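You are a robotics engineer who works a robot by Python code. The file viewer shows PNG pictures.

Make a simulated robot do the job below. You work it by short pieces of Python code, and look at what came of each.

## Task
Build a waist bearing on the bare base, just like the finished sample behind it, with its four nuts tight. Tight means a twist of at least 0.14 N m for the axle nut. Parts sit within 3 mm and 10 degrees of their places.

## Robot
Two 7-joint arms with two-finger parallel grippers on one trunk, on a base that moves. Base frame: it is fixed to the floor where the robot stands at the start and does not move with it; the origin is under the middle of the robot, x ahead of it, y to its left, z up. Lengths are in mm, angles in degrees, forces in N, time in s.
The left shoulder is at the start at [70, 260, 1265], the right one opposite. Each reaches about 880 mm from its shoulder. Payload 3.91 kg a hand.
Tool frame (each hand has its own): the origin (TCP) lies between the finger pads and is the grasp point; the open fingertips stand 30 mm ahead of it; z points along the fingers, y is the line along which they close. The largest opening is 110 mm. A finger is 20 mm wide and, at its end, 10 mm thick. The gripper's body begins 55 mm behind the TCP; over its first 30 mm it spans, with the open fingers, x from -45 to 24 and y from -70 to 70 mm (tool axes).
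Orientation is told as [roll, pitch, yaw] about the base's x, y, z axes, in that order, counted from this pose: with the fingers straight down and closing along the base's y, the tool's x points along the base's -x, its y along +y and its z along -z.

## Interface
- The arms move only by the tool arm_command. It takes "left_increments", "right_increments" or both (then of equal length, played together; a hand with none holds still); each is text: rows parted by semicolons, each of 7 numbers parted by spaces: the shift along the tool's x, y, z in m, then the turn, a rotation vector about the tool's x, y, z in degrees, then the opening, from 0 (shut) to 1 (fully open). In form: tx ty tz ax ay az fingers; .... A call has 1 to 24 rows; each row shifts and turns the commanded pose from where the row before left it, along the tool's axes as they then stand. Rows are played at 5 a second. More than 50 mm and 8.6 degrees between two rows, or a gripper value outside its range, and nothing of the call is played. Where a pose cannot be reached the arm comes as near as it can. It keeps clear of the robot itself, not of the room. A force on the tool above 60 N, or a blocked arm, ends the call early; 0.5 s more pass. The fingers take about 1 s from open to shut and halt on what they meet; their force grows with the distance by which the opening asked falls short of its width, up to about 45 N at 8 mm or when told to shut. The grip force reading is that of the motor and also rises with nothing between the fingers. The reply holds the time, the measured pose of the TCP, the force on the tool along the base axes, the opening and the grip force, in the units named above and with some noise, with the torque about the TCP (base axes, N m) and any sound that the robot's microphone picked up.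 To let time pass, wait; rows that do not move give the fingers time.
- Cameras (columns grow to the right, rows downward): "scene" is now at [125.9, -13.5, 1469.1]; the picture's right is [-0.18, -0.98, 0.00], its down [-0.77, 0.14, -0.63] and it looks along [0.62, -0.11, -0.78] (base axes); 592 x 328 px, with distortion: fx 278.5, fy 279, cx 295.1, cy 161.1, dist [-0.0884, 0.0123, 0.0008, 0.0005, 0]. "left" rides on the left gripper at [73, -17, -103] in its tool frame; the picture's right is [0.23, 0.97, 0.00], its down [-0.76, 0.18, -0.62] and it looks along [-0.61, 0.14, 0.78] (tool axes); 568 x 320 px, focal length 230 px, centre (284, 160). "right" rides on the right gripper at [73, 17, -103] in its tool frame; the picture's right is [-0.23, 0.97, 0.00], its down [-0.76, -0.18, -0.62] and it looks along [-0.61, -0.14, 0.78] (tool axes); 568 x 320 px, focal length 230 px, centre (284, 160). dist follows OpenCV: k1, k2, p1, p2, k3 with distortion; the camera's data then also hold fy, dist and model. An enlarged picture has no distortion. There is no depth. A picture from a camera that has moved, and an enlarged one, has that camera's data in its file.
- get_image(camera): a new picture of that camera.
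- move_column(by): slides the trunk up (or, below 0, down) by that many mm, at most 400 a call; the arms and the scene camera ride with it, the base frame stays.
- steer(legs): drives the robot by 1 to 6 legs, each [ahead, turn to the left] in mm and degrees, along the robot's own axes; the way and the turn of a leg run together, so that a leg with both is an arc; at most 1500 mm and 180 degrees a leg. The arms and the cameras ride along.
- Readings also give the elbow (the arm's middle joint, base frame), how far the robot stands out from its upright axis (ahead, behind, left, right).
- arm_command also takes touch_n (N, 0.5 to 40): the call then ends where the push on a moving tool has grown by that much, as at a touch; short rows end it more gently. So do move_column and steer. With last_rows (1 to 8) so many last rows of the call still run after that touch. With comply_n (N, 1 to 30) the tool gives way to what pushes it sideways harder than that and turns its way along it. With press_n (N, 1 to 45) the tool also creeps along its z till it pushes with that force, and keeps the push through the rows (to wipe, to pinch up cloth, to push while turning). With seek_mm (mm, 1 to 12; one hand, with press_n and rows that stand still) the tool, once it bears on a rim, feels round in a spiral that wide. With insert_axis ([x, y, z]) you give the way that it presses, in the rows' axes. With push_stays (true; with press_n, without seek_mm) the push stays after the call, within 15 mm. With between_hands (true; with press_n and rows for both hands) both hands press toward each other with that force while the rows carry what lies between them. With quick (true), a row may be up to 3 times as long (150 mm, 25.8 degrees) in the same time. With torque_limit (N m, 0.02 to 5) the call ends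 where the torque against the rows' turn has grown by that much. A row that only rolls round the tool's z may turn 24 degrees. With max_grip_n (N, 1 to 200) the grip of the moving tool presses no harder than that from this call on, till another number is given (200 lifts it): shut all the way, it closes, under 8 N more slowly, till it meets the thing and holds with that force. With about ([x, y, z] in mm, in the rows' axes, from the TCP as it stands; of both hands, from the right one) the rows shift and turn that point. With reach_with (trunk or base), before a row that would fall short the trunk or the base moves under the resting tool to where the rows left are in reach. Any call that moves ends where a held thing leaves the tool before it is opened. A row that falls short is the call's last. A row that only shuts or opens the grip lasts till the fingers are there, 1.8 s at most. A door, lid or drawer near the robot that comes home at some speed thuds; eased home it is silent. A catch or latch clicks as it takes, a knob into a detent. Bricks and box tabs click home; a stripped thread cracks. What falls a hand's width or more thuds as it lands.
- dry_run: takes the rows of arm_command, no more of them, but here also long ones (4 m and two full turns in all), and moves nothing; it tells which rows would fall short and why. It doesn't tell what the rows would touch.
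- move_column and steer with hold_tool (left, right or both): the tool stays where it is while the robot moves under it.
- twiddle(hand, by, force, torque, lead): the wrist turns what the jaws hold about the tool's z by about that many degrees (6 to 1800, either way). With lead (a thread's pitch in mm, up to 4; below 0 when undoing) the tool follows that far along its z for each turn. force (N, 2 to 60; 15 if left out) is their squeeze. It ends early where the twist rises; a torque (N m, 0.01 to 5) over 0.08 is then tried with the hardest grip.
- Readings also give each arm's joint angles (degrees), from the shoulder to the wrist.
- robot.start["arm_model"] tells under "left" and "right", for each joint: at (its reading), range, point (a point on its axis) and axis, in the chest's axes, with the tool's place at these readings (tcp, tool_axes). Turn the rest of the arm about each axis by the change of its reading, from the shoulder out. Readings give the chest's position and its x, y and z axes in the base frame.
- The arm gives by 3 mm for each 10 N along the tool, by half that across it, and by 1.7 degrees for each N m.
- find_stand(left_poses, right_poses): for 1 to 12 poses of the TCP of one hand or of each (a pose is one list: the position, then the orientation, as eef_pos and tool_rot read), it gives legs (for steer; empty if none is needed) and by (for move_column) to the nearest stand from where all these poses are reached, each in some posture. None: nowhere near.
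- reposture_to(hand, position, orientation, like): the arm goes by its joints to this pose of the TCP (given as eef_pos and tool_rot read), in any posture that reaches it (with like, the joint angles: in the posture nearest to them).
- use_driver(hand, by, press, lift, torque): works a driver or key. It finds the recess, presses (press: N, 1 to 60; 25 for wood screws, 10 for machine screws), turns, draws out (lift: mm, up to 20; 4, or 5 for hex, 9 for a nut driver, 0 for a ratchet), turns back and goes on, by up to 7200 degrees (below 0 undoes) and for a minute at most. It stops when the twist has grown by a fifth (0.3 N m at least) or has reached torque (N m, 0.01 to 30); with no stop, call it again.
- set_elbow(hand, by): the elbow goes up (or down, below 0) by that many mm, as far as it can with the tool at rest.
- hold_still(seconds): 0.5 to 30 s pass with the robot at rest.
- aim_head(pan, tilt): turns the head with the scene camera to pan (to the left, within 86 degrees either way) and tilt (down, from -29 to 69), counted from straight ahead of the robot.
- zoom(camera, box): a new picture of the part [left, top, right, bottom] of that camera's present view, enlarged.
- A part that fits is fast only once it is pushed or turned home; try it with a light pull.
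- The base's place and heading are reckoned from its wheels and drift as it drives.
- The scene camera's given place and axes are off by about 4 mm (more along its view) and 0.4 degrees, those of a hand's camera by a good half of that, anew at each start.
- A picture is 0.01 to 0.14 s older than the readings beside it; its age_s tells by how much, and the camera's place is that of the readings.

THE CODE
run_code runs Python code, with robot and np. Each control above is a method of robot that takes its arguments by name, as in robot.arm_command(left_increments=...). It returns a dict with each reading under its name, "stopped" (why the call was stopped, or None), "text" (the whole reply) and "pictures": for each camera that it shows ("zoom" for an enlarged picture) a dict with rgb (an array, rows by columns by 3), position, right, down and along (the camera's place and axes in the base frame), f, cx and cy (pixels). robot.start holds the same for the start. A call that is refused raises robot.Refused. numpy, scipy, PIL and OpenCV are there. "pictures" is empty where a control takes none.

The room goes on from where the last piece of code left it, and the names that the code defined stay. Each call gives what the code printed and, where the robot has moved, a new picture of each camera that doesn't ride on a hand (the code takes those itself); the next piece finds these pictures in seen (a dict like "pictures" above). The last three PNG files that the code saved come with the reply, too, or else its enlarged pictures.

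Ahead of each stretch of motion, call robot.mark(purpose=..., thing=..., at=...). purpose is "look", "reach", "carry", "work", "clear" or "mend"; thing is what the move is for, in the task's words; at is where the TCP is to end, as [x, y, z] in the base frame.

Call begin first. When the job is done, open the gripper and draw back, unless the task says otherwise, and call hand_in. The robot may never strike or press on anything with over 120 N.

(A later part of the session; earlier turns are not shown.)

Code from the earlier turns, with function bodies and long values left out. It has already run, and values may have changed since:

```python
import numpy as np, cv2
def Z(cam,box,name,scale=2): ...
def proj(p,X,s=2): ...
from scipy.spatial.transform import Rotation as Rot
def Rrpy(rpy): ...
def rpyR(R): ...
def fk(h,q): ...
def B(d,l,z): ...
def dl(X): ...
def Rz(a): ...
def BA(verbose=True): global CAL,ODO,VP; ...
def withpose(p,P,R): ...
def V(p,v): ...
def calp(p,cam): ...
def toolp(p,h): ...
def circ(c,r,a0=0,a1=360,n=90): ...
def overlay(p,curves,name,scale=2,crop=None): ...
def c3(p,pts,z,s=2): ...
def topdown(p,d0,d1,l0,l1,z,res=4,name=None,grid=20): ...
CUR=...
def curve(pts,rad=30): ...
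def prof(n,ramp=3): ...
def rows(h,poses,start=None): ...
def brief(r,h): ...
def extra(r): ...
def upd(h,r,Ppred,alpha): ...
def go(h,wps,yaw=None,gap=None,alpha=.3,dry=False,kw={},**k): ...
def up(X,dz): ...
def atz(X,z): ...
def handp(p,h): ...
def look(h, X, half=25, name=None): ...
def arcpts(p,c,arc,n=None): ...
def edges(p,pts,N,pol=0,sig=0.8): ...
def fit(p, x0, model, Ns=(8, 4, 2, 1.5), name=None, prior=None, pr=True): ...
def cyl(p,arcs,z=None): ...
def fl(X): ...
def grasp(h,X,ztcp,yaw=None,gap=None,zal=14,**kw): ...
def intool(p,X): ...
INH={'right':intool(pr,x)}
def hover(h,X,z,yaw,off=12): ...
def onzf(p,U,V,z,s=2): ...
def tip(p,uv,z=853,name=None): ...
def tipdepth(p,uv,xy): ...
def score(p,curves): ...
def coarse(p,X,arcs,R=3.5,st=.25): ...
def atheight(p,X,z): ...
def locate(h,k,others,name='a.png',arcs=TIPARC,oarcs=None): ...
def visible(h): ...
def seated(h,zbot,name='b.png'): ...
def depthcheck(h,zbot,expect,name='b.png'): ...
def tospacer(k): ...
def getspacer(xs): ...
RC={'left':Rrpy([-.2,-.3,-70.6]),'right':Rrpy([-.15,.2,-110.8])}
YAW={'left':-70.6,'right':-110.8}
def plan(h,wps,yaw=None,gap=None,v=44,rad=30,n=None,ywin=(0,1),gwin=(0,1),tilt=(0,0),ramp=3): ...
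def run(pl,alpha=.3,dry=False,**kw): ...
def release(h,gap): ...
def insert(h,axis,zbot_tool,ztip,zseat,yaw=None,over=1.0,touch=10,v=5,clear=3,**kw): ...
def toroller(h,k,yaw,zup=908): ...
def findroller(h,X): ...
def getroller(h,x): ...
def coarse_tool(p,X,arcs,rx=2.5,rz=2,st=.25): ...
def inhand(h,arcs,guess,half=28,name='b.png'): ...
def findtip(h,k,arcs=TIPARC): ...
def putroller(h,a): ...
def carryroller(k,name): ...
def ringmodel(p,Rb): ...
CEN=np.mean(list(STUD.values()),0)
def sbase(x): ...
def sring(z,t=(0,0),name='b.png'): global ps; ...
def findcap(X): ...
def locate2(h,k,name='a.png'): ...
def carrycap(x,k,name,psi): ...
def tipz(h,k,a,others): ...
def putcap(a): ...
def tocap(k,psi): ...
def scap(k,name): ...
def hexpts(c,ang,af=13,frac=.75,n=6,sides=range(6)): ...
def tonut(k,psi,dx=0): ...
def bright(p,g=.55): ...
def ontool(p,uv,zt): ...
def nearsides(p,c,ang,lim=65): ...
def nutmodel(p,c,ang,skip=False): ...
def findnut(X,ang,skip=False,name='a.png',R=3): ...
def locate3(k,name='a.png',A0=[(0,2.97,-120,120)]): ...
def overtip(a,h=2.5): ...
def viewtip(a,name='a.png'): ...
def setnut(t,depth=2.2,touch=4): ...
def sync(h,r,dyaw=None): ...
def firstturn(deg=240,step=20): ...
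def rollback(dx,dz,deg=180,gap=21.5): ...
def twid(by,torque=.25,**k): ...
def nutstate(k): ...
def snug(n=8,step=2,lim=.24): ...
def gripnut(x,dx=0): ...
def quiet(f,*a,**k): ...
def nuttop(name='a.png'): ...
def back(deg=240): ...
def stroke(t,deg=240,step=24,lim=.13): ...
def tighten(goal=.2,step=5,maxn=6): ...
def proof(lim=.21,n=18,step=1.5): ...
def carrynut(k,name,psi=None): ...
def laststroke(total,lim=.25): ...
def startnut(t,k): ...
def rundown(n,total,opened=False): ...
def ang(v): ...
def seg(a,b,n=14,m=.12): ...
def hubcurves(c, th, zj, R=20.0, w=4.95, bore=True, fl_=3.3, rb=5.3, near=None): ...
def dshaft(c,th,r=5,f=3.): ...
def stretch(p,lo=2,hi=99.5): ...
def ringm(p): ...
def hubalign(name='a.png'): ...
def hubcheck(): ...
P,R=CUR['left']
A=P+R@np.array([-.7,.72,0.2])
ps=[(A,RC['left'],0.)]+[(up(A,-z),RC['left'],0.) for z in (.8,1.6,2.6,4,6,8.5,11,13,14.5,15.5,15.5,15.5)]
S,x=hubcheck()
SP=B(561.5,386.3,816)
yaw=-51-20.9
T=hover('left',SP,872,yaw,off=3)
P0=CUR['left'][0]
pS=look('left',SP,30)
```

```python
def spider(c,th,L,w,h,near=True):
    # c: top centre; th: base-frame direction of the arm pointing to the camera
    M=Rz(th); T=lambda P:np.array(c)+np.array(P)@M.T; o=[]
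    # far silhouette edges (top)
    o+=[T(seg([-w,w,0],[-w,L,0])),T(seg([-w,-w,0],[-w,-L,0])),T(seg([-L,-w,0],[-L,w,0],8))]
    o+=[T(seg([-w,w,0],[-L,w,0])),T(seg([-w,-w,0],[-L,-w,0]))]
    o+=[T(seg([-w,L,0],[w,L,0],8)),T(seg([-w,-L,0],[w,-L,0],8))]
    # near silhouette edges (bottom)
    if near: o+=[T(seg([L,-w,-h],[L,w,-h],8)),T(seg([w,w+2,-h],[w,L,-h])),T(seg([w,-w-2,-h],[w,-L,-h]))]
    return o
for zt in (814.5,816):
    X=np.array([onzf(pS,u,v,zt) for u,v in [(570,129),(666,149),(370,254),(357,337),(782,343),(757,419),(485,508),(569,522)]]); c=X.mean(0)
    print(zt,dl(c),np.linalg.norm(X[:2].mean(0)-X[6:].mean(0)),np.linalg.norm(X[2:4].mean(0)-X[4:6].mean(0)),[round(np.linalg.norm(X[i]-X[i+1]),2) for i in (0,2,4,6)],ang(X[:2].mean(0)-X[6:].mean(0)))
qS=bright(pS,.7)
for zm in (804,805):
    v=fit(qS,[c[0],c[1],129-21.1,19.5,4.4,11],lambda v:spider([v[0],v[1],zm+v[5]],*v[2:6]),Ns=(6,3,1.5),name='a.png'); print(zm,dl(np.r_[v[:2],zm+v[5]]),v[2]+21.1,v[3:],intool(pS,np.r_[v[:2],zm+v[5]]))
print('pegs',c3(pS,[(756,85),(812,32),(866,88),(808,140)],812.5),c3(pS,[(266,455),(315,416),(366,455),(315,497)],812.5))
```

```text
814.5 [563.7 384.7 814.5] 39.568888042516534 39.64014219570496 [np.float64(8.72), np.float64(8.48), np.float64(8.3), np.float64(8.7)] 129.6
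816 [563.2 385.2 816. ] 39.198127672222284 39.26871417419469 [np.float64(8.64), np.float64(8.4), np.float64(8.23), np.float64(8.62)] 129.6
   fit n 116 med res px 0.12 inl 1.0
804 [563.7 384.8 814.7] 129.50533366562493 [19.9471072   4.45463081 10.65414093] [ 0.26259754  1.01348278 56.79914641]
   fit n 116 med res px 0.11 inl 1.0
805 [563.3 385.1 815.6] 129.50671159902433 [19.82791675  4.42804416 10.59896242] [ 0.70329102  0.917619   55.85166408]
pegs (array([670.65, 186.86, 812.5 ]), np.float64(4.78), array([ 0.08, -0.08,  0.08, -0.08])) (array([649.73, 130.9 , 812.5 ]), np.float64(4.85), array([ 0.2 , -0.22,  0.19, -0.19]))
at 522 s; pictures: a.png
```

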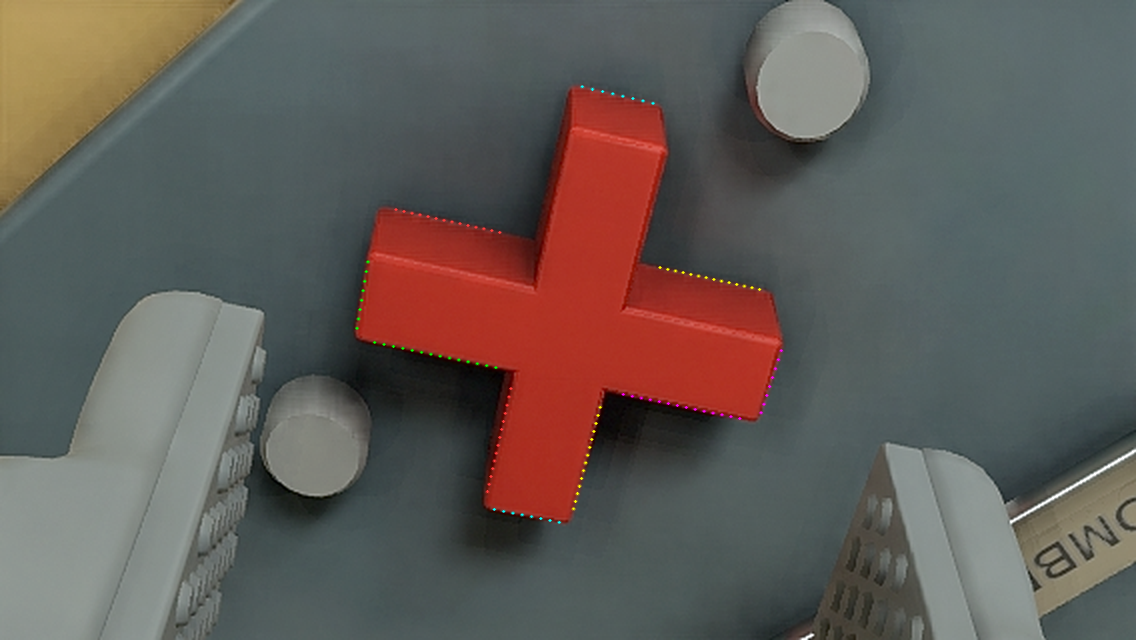

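```python
X=atz(B(563.6,384.9,0),815)
r=grasp('left',X,838.8,yaw=YAW['left']+.0,gap=48,max_grip_n=20)
def spfit(guess,name='a.png',Ns=(10,5,2.5,1.5)):
    P,R=CUR['left']; Xh=P+R@np.array(guess); p=look('left',up(Xh,-3),28); q=bright(p,.7); th=rpyR(R)[2]+180
    def m(v):
        cs=spider(v[:3],v[3],19.93,4.45,10.65); return [cs[i] for i in (0,1,2,3,4,7,8,9)]
    v=fit(q,[*Xh,th],m,Ns=Ns,name=name,prior=lambda v:np.array([intool(p,v[:3])[1]/.3]))
    print('spider in tool',np.round(intool(p,v[:3]),2),'rel angle',round(v[3]-th,2),'bench',dl(v[:3]),round(v[3]+21.1,2)); return intool(p,v[:3]),v[3]-th
INH['left'],THS=spfit([0,0,23.8])
```

```text
left t 523.7 stop: None | dl [563.  385.  837.1] rot [0.2, -0.2, -71.7] F [-0.6, -0.3, -0.4] T [0.04, -0.03, -0.02] gap 38.5 gf 16.6 q [99.7, 49.2, -120.9, 133.2, -68.1, -11.3, 119.2]
   rows 6 read-pred [-0.5  0.3 -1.7]
   >> left_mean force: [0.02, -0.02, 0.07]
   fit n 101 med res px 0.12 inl 0.99
spider in tool [ 0.6   0.22 23.23] rel angle 0.04 bench [563.4 385.5 815.2] 129.44
at 524 s; pictures: scene, a.png
```

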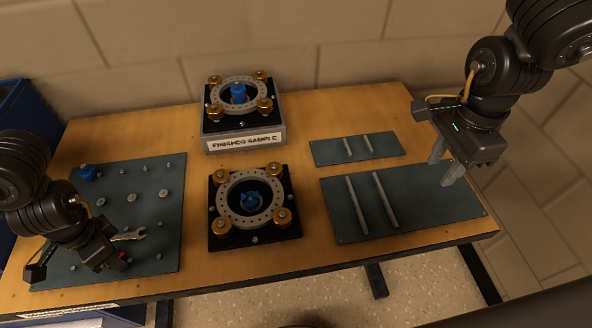

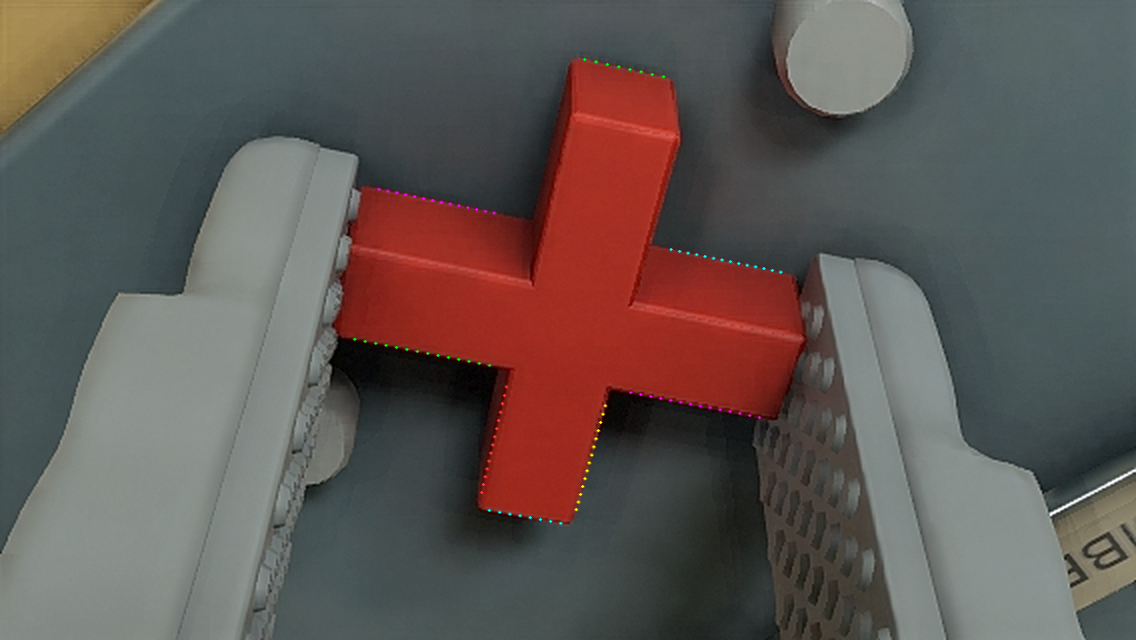

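```python
yaw=-44.45-21.1-0.2; R1=Rrpy([0,0,yaw]); HC=atz(B(653.6,96.8,0),828.8)
T=atz(HC,880.5)-R1@np.array([INH['left'][0],INH['left'][1],0]); P0=CUR['left'][0]
robot.mark(purpose='carry',thing='red spider',at=atz(T,868).round(1).tolist())
r=go('left',[atz(P0,908),atz(T,914),T],yaw,None,rad=24,v=38,ywin=(.2,.8),alpha=.4,ramp=4)
INH['left'],THS=spfit(INH['left'],'b.png',Ns=(3,2,1.5))
pJ=look('left',atz(HC,838),30); qJ=bright(pJ,.7)
overlay(qJ,hubcurves(HC,-89.45-21.1,12.,w=4.9,bore=False),'a.png')
```

```text
left t 527.0 stop: None | dl [654.4  94.5 880.1] rot [0.4, 0.0, -65.4] F [0.0, -0.1, -0.5] T [-0.03, -0.01, 0.0] gap 38.4 gf 16.9 q [101.6, 2.1, -111.1, 101.7, -67.8, 7.0, 144.2]
   rows 14 read-pred [-0.2 -1.8 -0.4]
   fit n 101 med res px 0.11 inl 0.96
spider in tool [ 0.6   0.28 23.37] rel angle -0.16 bench [653.9  96.3 857. ] 135.54
at 527 s; pictures: scene, b.png, a.png
```

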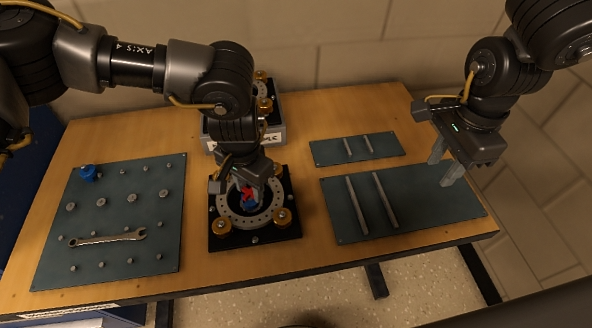

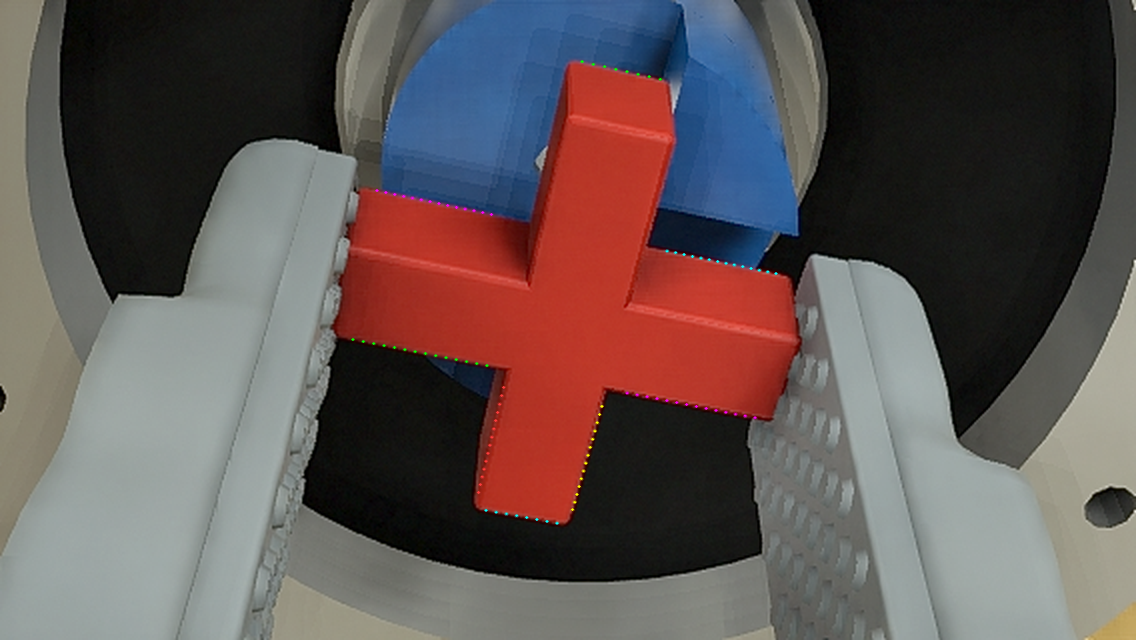

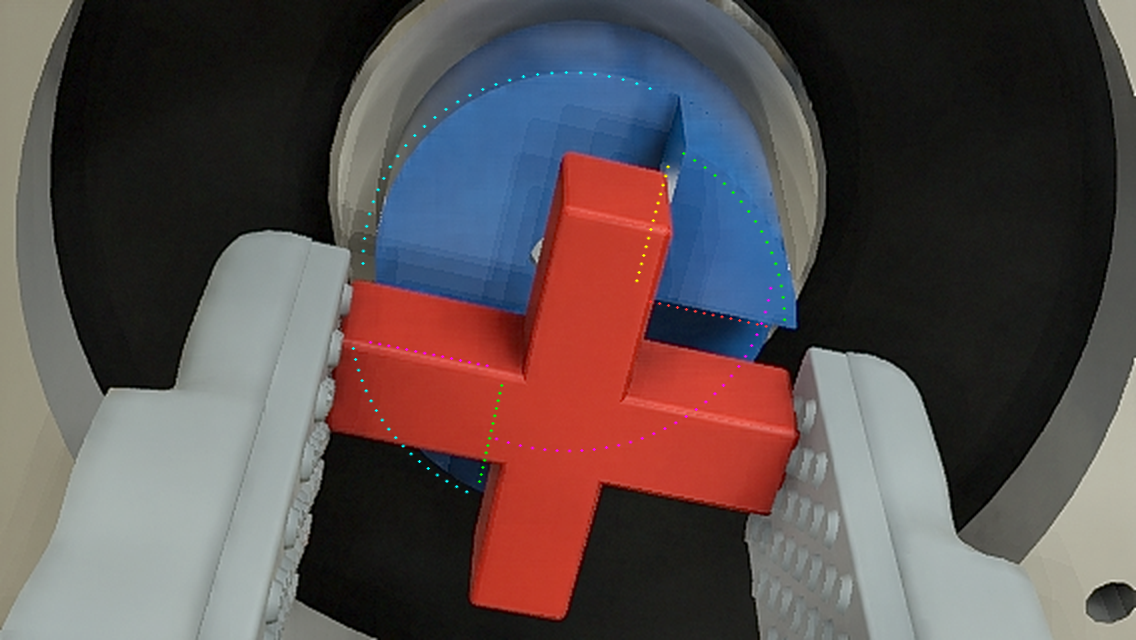

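```python
from scipy.ndimage import binary_dilation
def visfit(p,x0,model,mask,Ns=(7,4,2,1.5),name='a.png',prior=None):
    keep=[]
    for c in model(np.array(x0,float)):
        uv=np.round(proj(p,c,1)-.5).astype(int); ok=(uv[:,0]>=0)&(uv[:,1]>=0)&(uv[:,0]<mask.shape[1])&(uv[:,1]<mask.shape[0])
        ok[ok]&=~mask[uv[ok,1],uv[ok,0]]; keep.append(ok)
    return fit(p,x0,lambda x:[c[k] for c,k in zip(model(x),keep) if k.sum()>=3],Ns=Ns,name=name,prior=prior)
def redmask(p,n=7):
    a=p['rgb'].astype(int); return binary_dilation((a[...,0]>a[...,2]*1.7+10),iterations=n)
def spcheck():
    S,qW=hubalign('b.png'); print('disc via ring in tool',np.round(intool(qW,S),2))
    H=up(S,14.25); pJ=look('left',up(H,9),30); qJ=bright(pJ,.7)
    def m(x):
        cs=hubcurves(x[:3],x[3],12.,w=4.9,bore=False)
        return [cs[i] for i in (2,3,4,5)]+[arcpts(qJ,x[:3],(0,20,-110,-20),n=30),arcpts(qJ,x[:3],(-14.25,20,-45,45))]+[x[:3]+seg([-17.2,10.25,1],[-17.2,10.25,11],8)@Rz(x[3]).T,x[:3]+seg([-17.2,-10.25,1],[-17.2,-10.25,11],8)@Rz(x[3]).T]
    x=visfit(qJ,[*H,-89.45-21.1],m,redmask(pJ),Ns=(3,2,1.5))
    print('hub direct in tool',np.round(intool(qJ,x[:3]),2),'angle',round(x[3]+21.1,2),'| spider',np.round(INH['left'],2)); return S,x,qJ
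S,x,qJ=spcheck()
```

```text
fit n 140 med res px 0.07 inl 0.99
disc via ring in tool [ 1.69  1.02 66.06]
   fit n 86 med res px 0.22 inl 0.83
hub direct in tool [ 1.37  1.46 51.69] angle -89.05 | spider [ 0.6   0.28 23.37]
at 527 s; pictures: b.png, a.png
```

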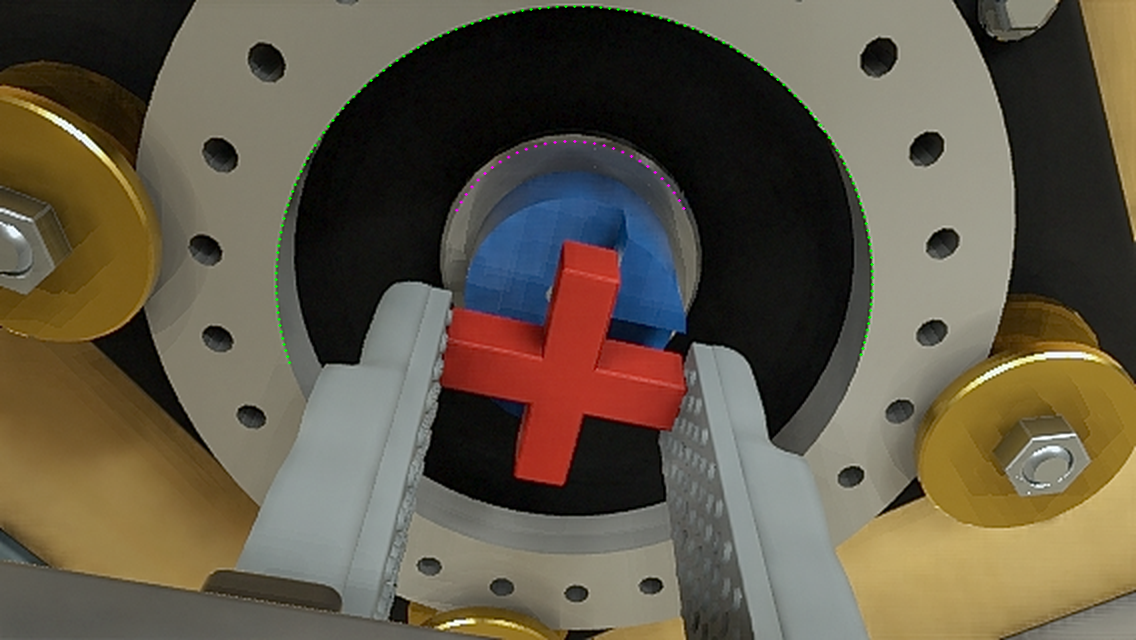

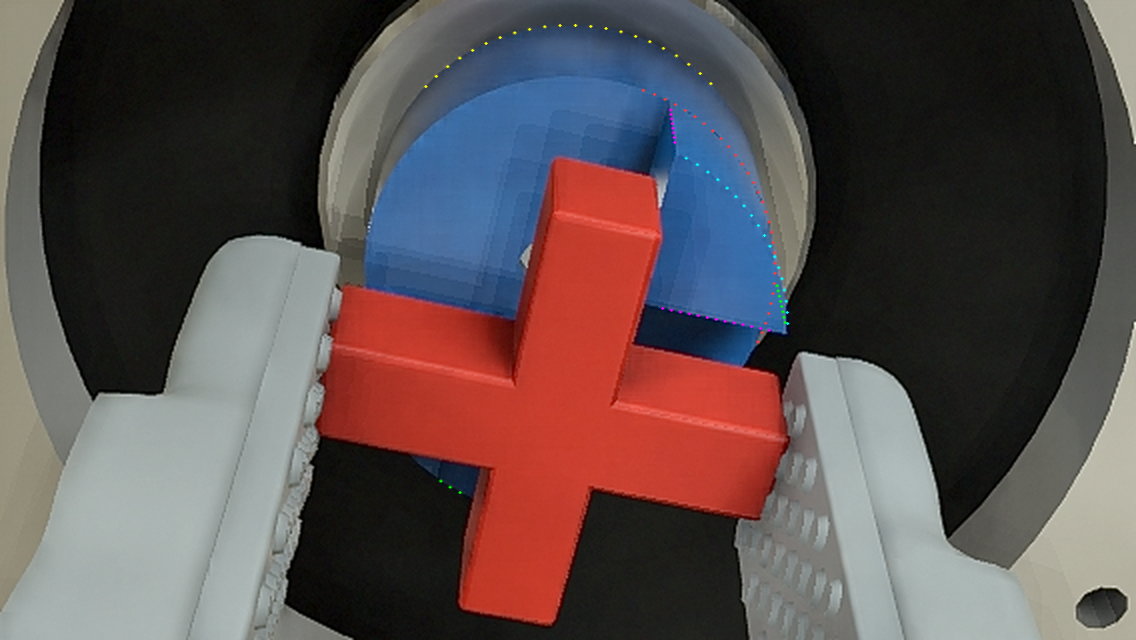

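```python
def spcheck():
    S,qW=hubalign('b.png'); print('disc via ring in tool',np.round(intool(qW,S),2))
    H=up(S,14.25); pJ=look('left',up(H,9),30); qJ=bright(pJ,.7)
    def m(x):
        cs=hubcurves(x[:3],x[3],12.,w=4.9,bore=False)
        return [cs[i] for i in (2,3,4,5)]+[arcpts(qJ,x[:3],(0,20,0,80),n=40)]+[x[:3]+seg([-17.2,10.25,1],[-17.2,10.25,11],8)@Rz(x[3]).T,x[:3]+seg([-17.2,-10.25,1],[-17.2,-10.25,11],8)@Rz(x[3]).T]
    x=visfit(qJ,[*H,-89.45-21.1],m,redmask(pJ),Ns=(4,2,1.5))
    print('hub direct in tool',np.round(intool(qJ,x[:3]),2),'angle',round(x[3]+21.1,2),'| spider',np.round(INH['left'],2)); return S,x,qJ
S,x,qJ=spcheck()
d=intool(qJ,x[:3])-INH['left']; P,R=CUR['left']; print(d)
r=go('left',[P+R@np.array([d[0]*.75,d[1]*.75,3.0])],None,n=2,ramp=1,alpha=.1)
S,x,qJ=spcheck()
```

```text
fit n 140 med res px 0.07 inl 0.99
disc via ring in tool [ 1.69  1.02 66.06]
   fit n 89 med res px 0.15 inl 0.79
hub direct in tool [ 1.92  1.32 50.44] angle -88.8 | spider [ 0.6   0.28 23.37]
[ 1.31481395  1.03974725 27.07573613]
left t 527.7 stop: None | dl [654.3  97.5 876.4] rot [0.4, 0.0, -65.5] F [0.5, -0.5, -1.1] T [0.0, -0.02, 0.0] gap 38.4 gf 16.4 q [101.3, 2.5, -111.2, 102.2, -67.7, 6.5, 144.2]
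   rows 2 read-pred [ 0.6  0.5 -0.9]
   fit n 140 med res px 0.08 inl 1.0
disc via ring in tool [-0.34 -0.15 63.56]
   fit n 80 med res px 0.1 inl 0.84
hub direct in tool [-0.57  0.18 49.17] angle -89.28 | spider [ 0.6   0.28 23.37]
at 528 s; pictures: scene, b.png, a.png
```

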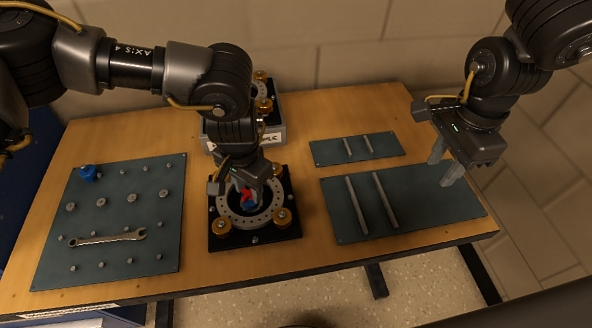

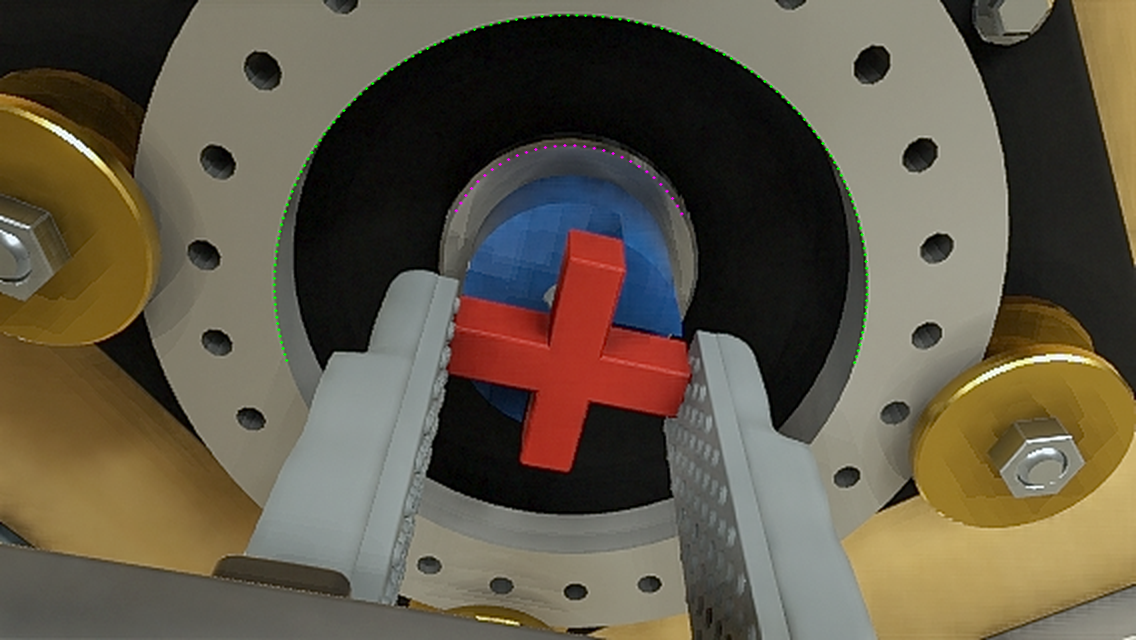

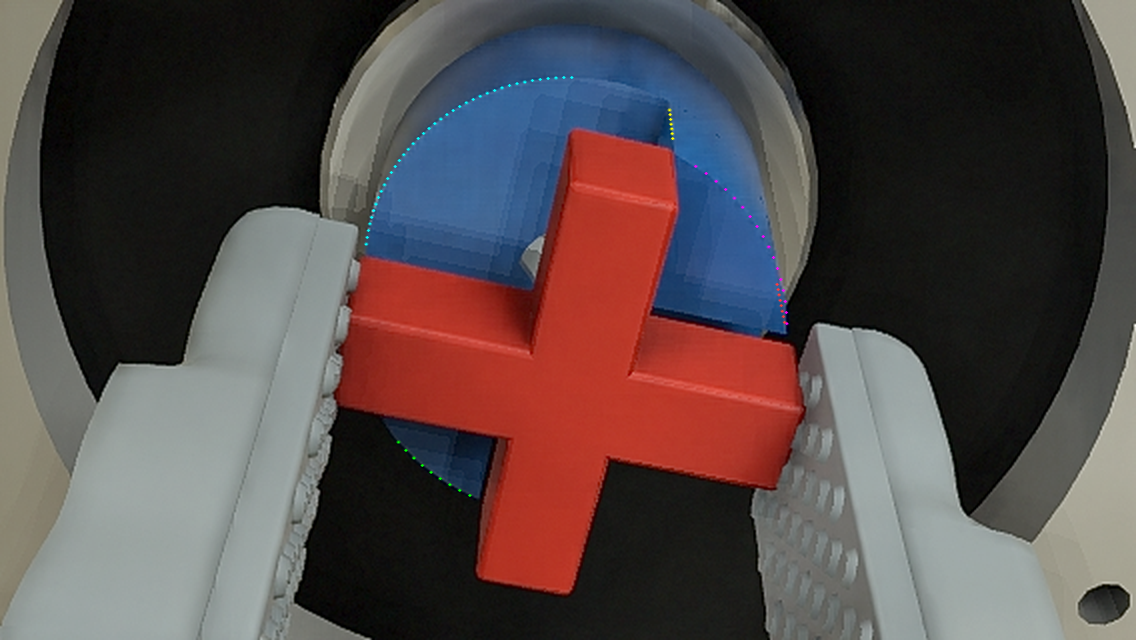

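```python
P,R=CUR['left']; A=P+R@np.array([-1.15,-.2,0.6])
ps=[(A,RC['left'],0.)]+[(up(A,-z),RC['left'],0.) for z in (.5,1.0,1.6,2.4,3.4,4.6,6,7.5,9,10.5,12,13.5,14.5,14.5,14.5)]
r=run({'left':(ps,YAW['left'])},alpha=.2,touch_n=3)
S,qW=hubalign('b.png'); print('disc via ring in tool',np.round(intool(qW,S),2))
g,_=spfit(INH['left'],'a.png',Ns=(3,2,1.5))
```

```text
left t 531.1 stop: None | dl [655.1  96.8 862.9] rot [0.3, 0.1, -65.5] F [-0.4, -0.4, -0.3] T [-0.02, 0.02, 0.02] gap 38.4 gf 16.6 q [99.6, 2.1, -112.1, 100.9, -67.2, 5.2, 143.3]
   rows 16 read-pred [0.7 0.7 0.8]
   >> left_mean force: [-0.83, -0.21, 0.48]
   fit n 140 med res px 0.06 inl 1.0
disc via ring in tool [ 0.89 -0.44 48.61]
   fit n 87 med res px 0.12 inl 0.84
spider in tool [ 0.61  0.24 23.36] rel angle -0.27 bench [654.5  96.8 838.9] 135.33
at 531 s; pictures: scene, b.png, a.png
```

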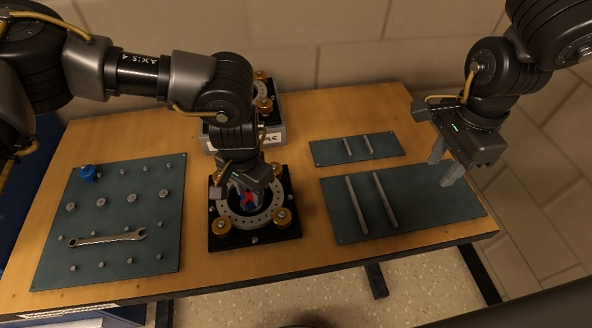

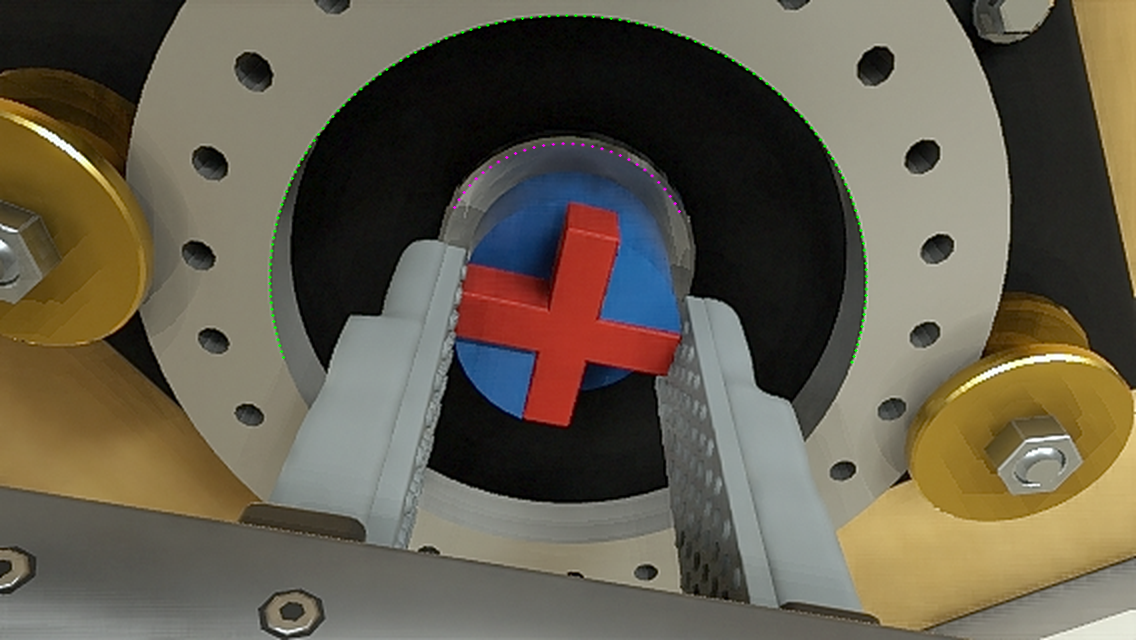

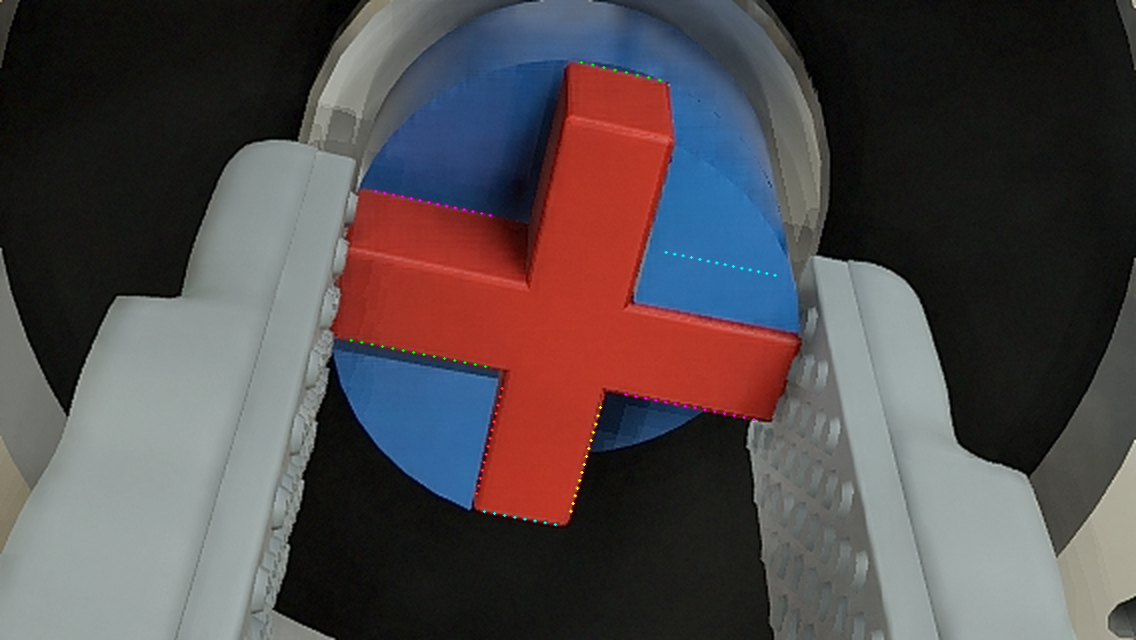

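```python
sU=calp(Z('scene',[64,157,112,187],'a.png'),'scene')
overlay(bright(sU,.6),[],'a.png')
UH=B(802.4,501.2,830)
overlay(bright(sU,.6),[circ(UH,20,n=40),circ(atz(UH,816),20,n=40),circ(atz(UH,804),20,n=40),circ(atz(UH,848),7,n=20)],'b.png')
print(dl(sU['position']))
```

```text
a.png 10.26 times; it has an f, cx and cy of its own {'position': [314.9, -65.2, 1369.9], 'right': [-0.5151, -0.8571, -0.0002], 'down': [-0.6663, 0.4006, -0.629], 'along': [0.5392, -0.3238, -0.7774], 'f': 2857.8, 'cx': 2540.4, 'cy': 47.0, 'age_s': 0.102}
[ 319.3   58.3 1366.9]
at 531 s; pictures: a.png, b.png
```

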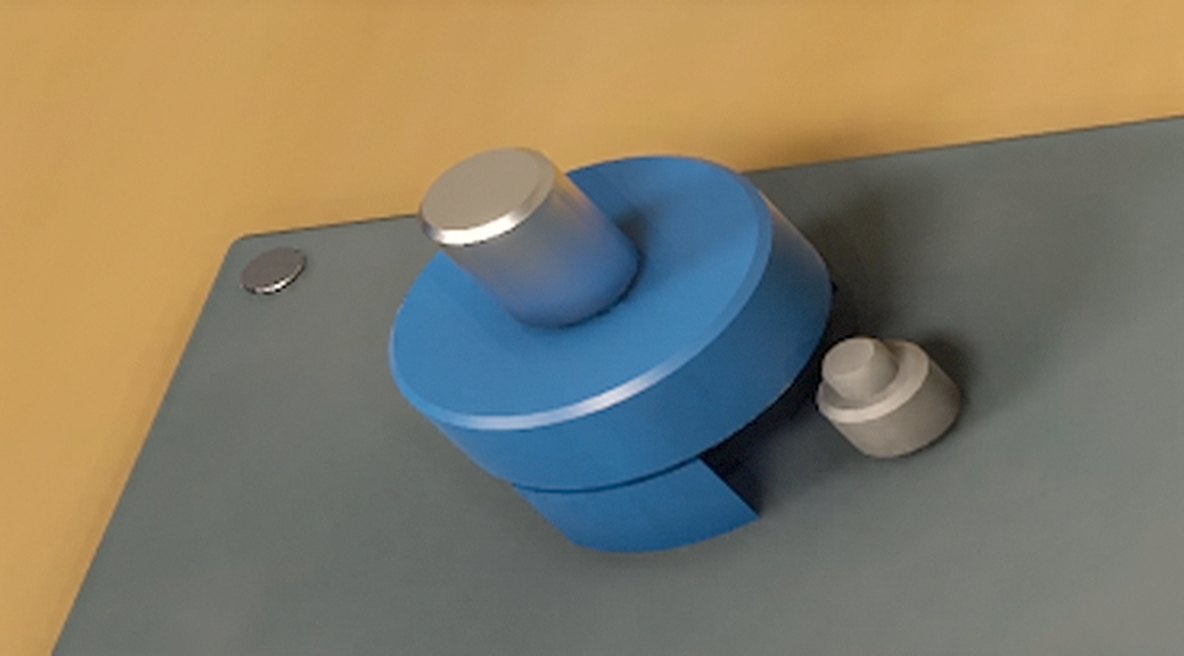

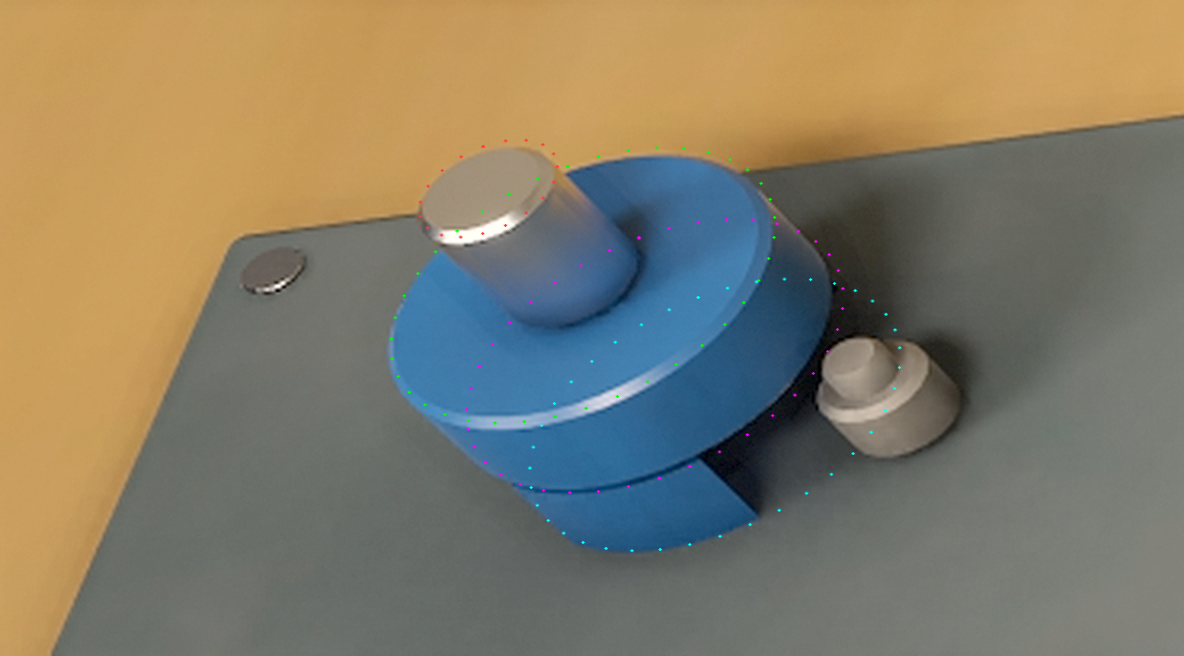

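```python
qU=bright(sU,.6)
v=fit(qU,[UH[0],UH[1]],lambda v:[arcpts(qU,np.r_[v[:2],830],(-14,20,-70,70)),arcpts(qU,np.r_[v[:2],830],(-.5,19.6,100,160)),arcpts(qU,np.r_[v[:2],830],(-.5,19.6,-130,-100)),arcpts(qU,np.r_[v[:2],830],(0,7,-70,70))],Ns=(5,3,2),name='b.png'); UH=np.r_[v[:2],830]; print(dl(UH))
for uv,z in [((760,517),804),((572,540),804),((697,458),816),((513,484),816),((838,289),804)]:
    X=onzf(sU,*uv,z); print(uv,ang(X-atz(UH,z)),np.linalg.norm((X-UH)[:2]).round(1))
print('peg',dl(onzf(sU,852,356,815.5)))
```

```text
fit n 91 med res px 0.45 inl 0.64
[802.3 502.1 830. ]
(760, 517) -148.4 19.9
(572, 540) 148.1 19.6
(697, 458) -149.0 19.5
(513, 484) 150.1 19.7
(838, 289) -30.2 20.0
peg [798.5 478.8 815.5]
at 531 s; pictures: b.png
```

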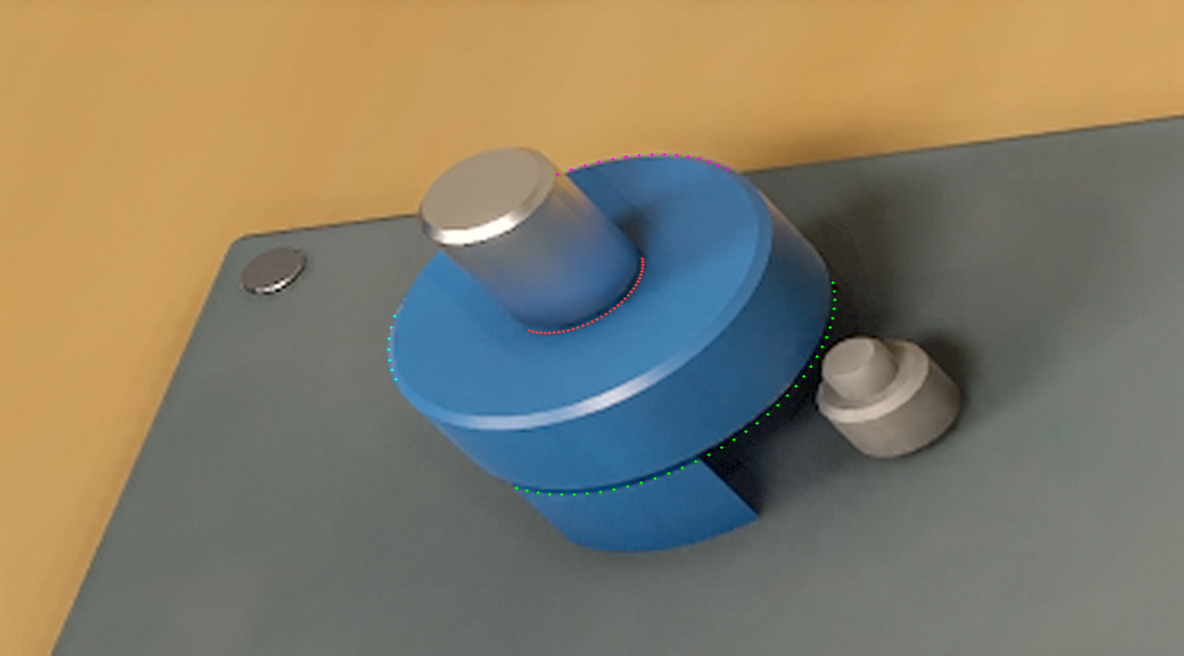

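```python
P0=CUR['left'][0].copy(); yaw=-180-21.1+.3; T=hover('left',UH,884,yaw,off=1)
wps=[atz(P0,918),atz(B(715,290,0),925),atz(T,915),T]
ps,y=plan('left',wps,yaw,54,rad=30,v=42,ywin=(.14,.95),gwin=(.2,.5)); print(len(ps))
rd=run({'left':(ps,y)},dry=True)
if 'every row is in reach' in rd['text']:
    robot.mark(purpose='clear',thing='red spider',at=atz(P0,900).round(1).tolist())
    r=release('left',50)
    pr=look('left',atz(HC,835),30,'b.png')
    robot.mark(purpose='reach',thing='upper coupling hub',at=atz(UH,849.5).round(1).tolist())
    r=go('left',wps,yaw,54,rad=30,v=42,ywin=(.14,.95),gwin=(.2,.5),alpha=.5)
    pU=look('left',atz(UH,826),32); overlay(bright(pU,.7),[],'a.png')
    s2=calp(Z('scene',[226,186,276,216],'c.png'),'scene')
```

```text
20
20 rows; every row is in reach
left t 531.9 stop: None | dl [655.2  96.8 862.7] rot [0.3, 0.1, -65.5] F [-1.1, 0.5, 0.0] T [0.03, -0.02, 0.03] gap 49.7 gf 0.0 q [99.6, 2.1, -112.1, 100.8, -67.2, 5.2, 143.3]
   rows 1 read-pred [0.7 0.4 0.4]
   >> left_mean force: [-0.01, -0.04, 0.17]
left t 536.4 stop: None | dl [800.7 502.2 882.4] rot [0.0, 0.2, 159.5] F [0.8, -0.1, -0.3] T [0.03, 0.01, 0.04] gap 53.7 gf 0.0 q [103.4, 37.2, -127.0, 67.9, -66.6, 20.4, -58.2]
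   rows 20 read-pred [-0.5  0.3 -1.6]
c.png 10.80 times; it has an f, cx and cy of its own {'position': [314.9, -65.2, 1369.8], 'right': [-0.5151, -0.8572, -0.0002], 'down': [-0.6663, 0.4005, -0.629], 'along': [0.5392, -0.3238, -0.7774], 'f': 3007.3, 'cx': 775.5, 'cy': -268.7, 'age_s': 0.133}
at 536 s; pictures: scene, b.png, a.png, c.png
```

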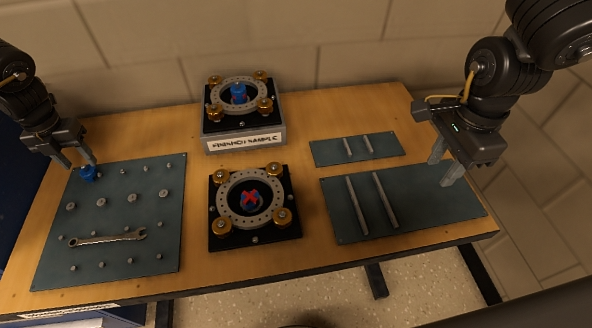

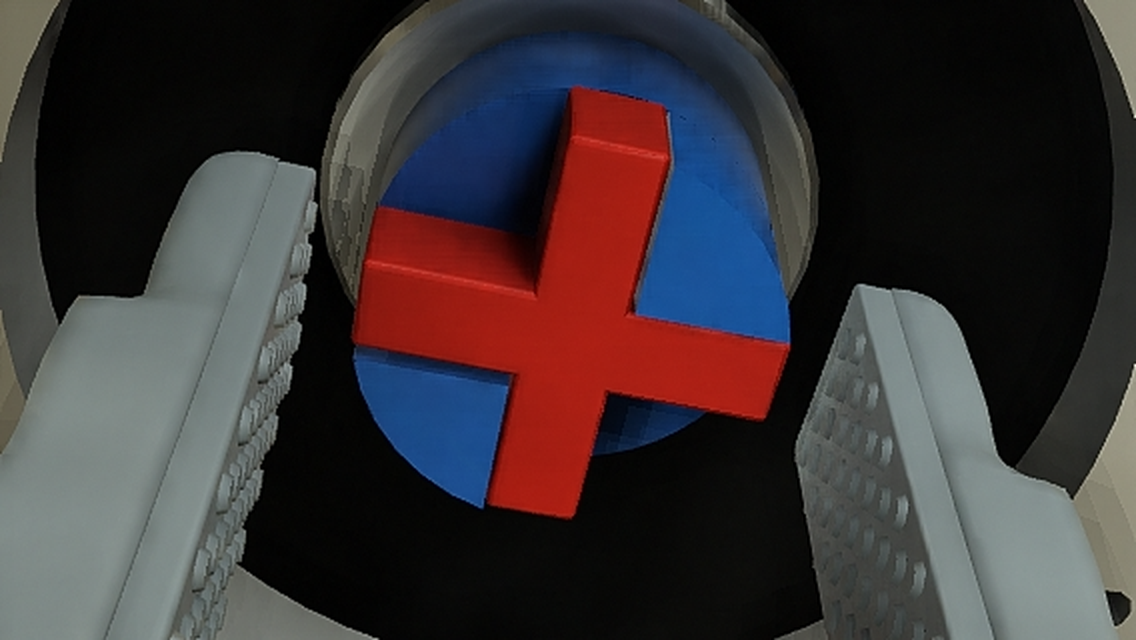

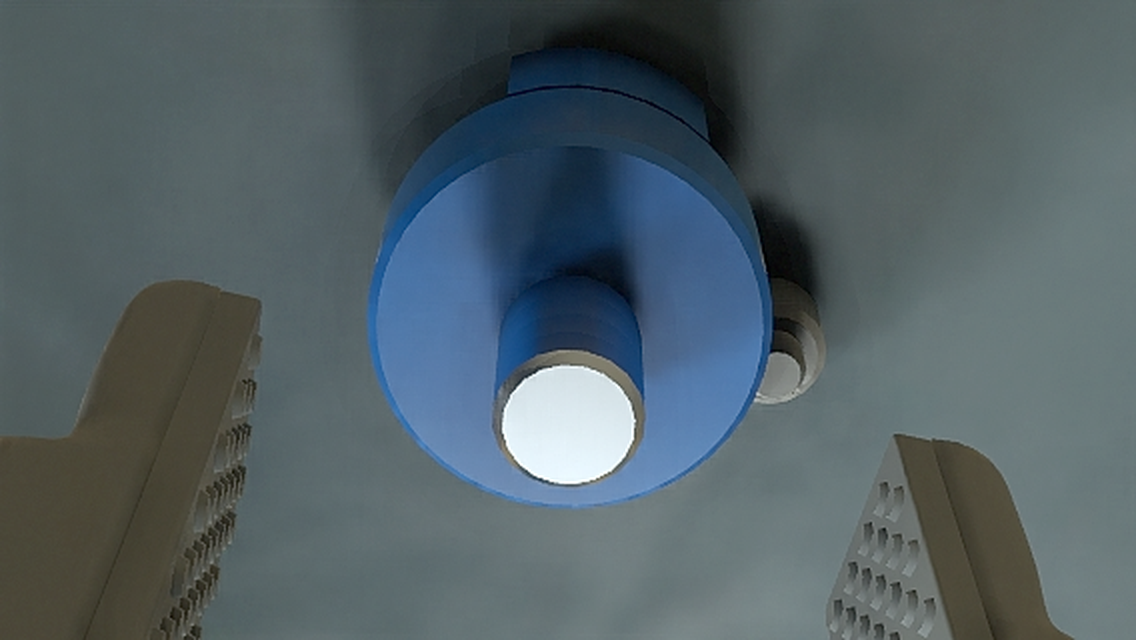

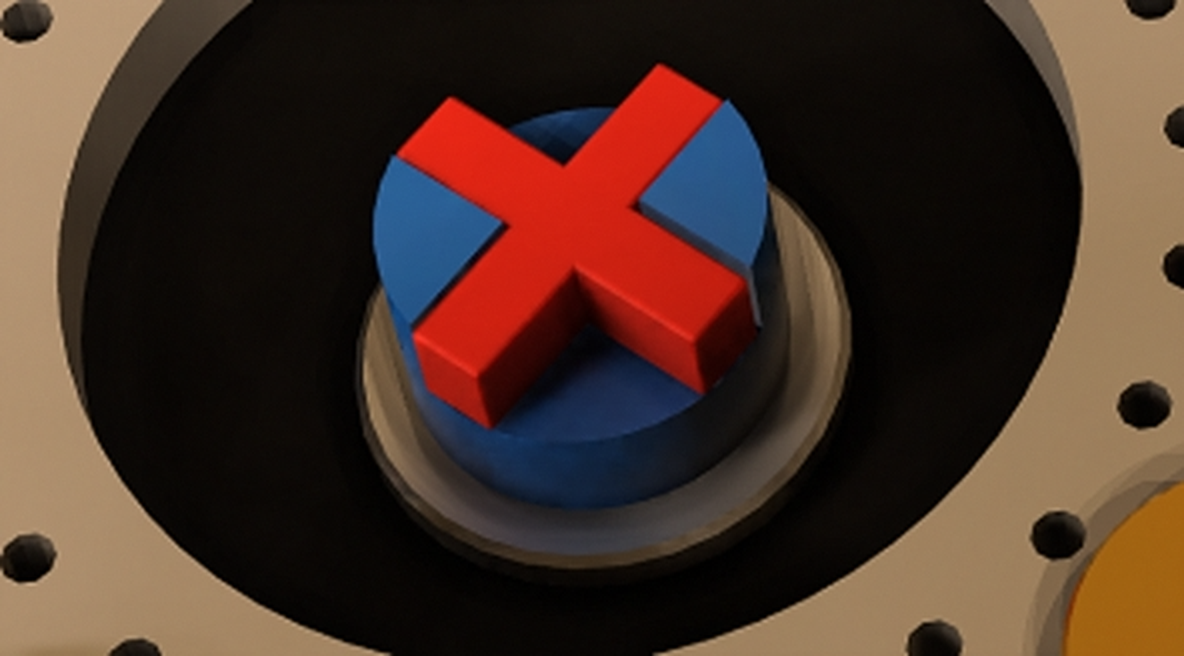

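```python
def uhub(p,c,th,s,tilt=0.):
    # s: r_topface, shaft h, shaft top r, jaw depth, half angle
    c=np.array(c); M=Rz(th)@Rot.from_euler('y',tilt,degrees=True).as_matrix(); T=lambda P:c+np.array(P)@M.T
    d=p['position']-c; b=np.degrees(np.arctan2(d[1],d[0]))-th; ha=s[4]; cx,cy=20*np.cos(np.radians(ha)),20*np.sin(np.radians(ha))
    return [T(circ([0,0,0],s[0],b-85,b+85,50)),T(circ([0,0,-1],20,b+100,b+150,20)),T(circ([0,0,-1],20,b-150,b-100,20)),T(circ([0,0,s[1]],s[2],0,355,50)),
            T(circ([0,0,-s[3]],20,-ha+3,ha-3,24)),T(seg([cx,cy,-s[3]],[cx,cy,-14.5],10)),T(seg([cx,-cy,-s[3]],[cx,-cy,-14.5],10)),T(circ([0,0,-13.3],20,ha+5,ha+25,10)),T(circ([0,0,-13.3],20,-ha-25,-ha-5,10))]
qU=bright(pU,.6)
print(c3(pU,[(379,310),(570,147),(765,320),(570,500),(440,195),(700,195)],830),c3(pU,[(503,425),(570,365),(636,425),(570,484)],848))
c,_,_=c3(pU,[(379,310),(570,147),(765,320),(570,500),(440,195),(700,195)],830)
v=fit(qU,[*c,-21.1+.3,19,18,6,26,30.8],lambda v:uhub(qU,v[:3],v[3],v[4:]),Ns=(5,3,2,1.5),name='a.png')
print(dl(v[:3]),'jaw dir',v[3]+21.1,np.round(v[4:],2),'in tool',intool(pU,v[:3])); XU=v.copy()
```

```text
(array([929.34, 179.26, 830.  ]), np.float64(18.71), array([ 0.18, -0.07,  0.24, -0.16, -0.05, -0.14])) (array([929.19, 179.35, 848.  ]), np.float64(5.99), array([-0.,  0., -0.,  0.]))
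   fit n 200 med res px 0.09 inl 1.0
[801.9 501.8 829.3] jaw dir 0.42764922385480375 [19.06 17.91  6.   25.88 30.97] in tool [ 0.73546069  0.34015166 53.85475502]
at 536 s; pictures: a.png
```

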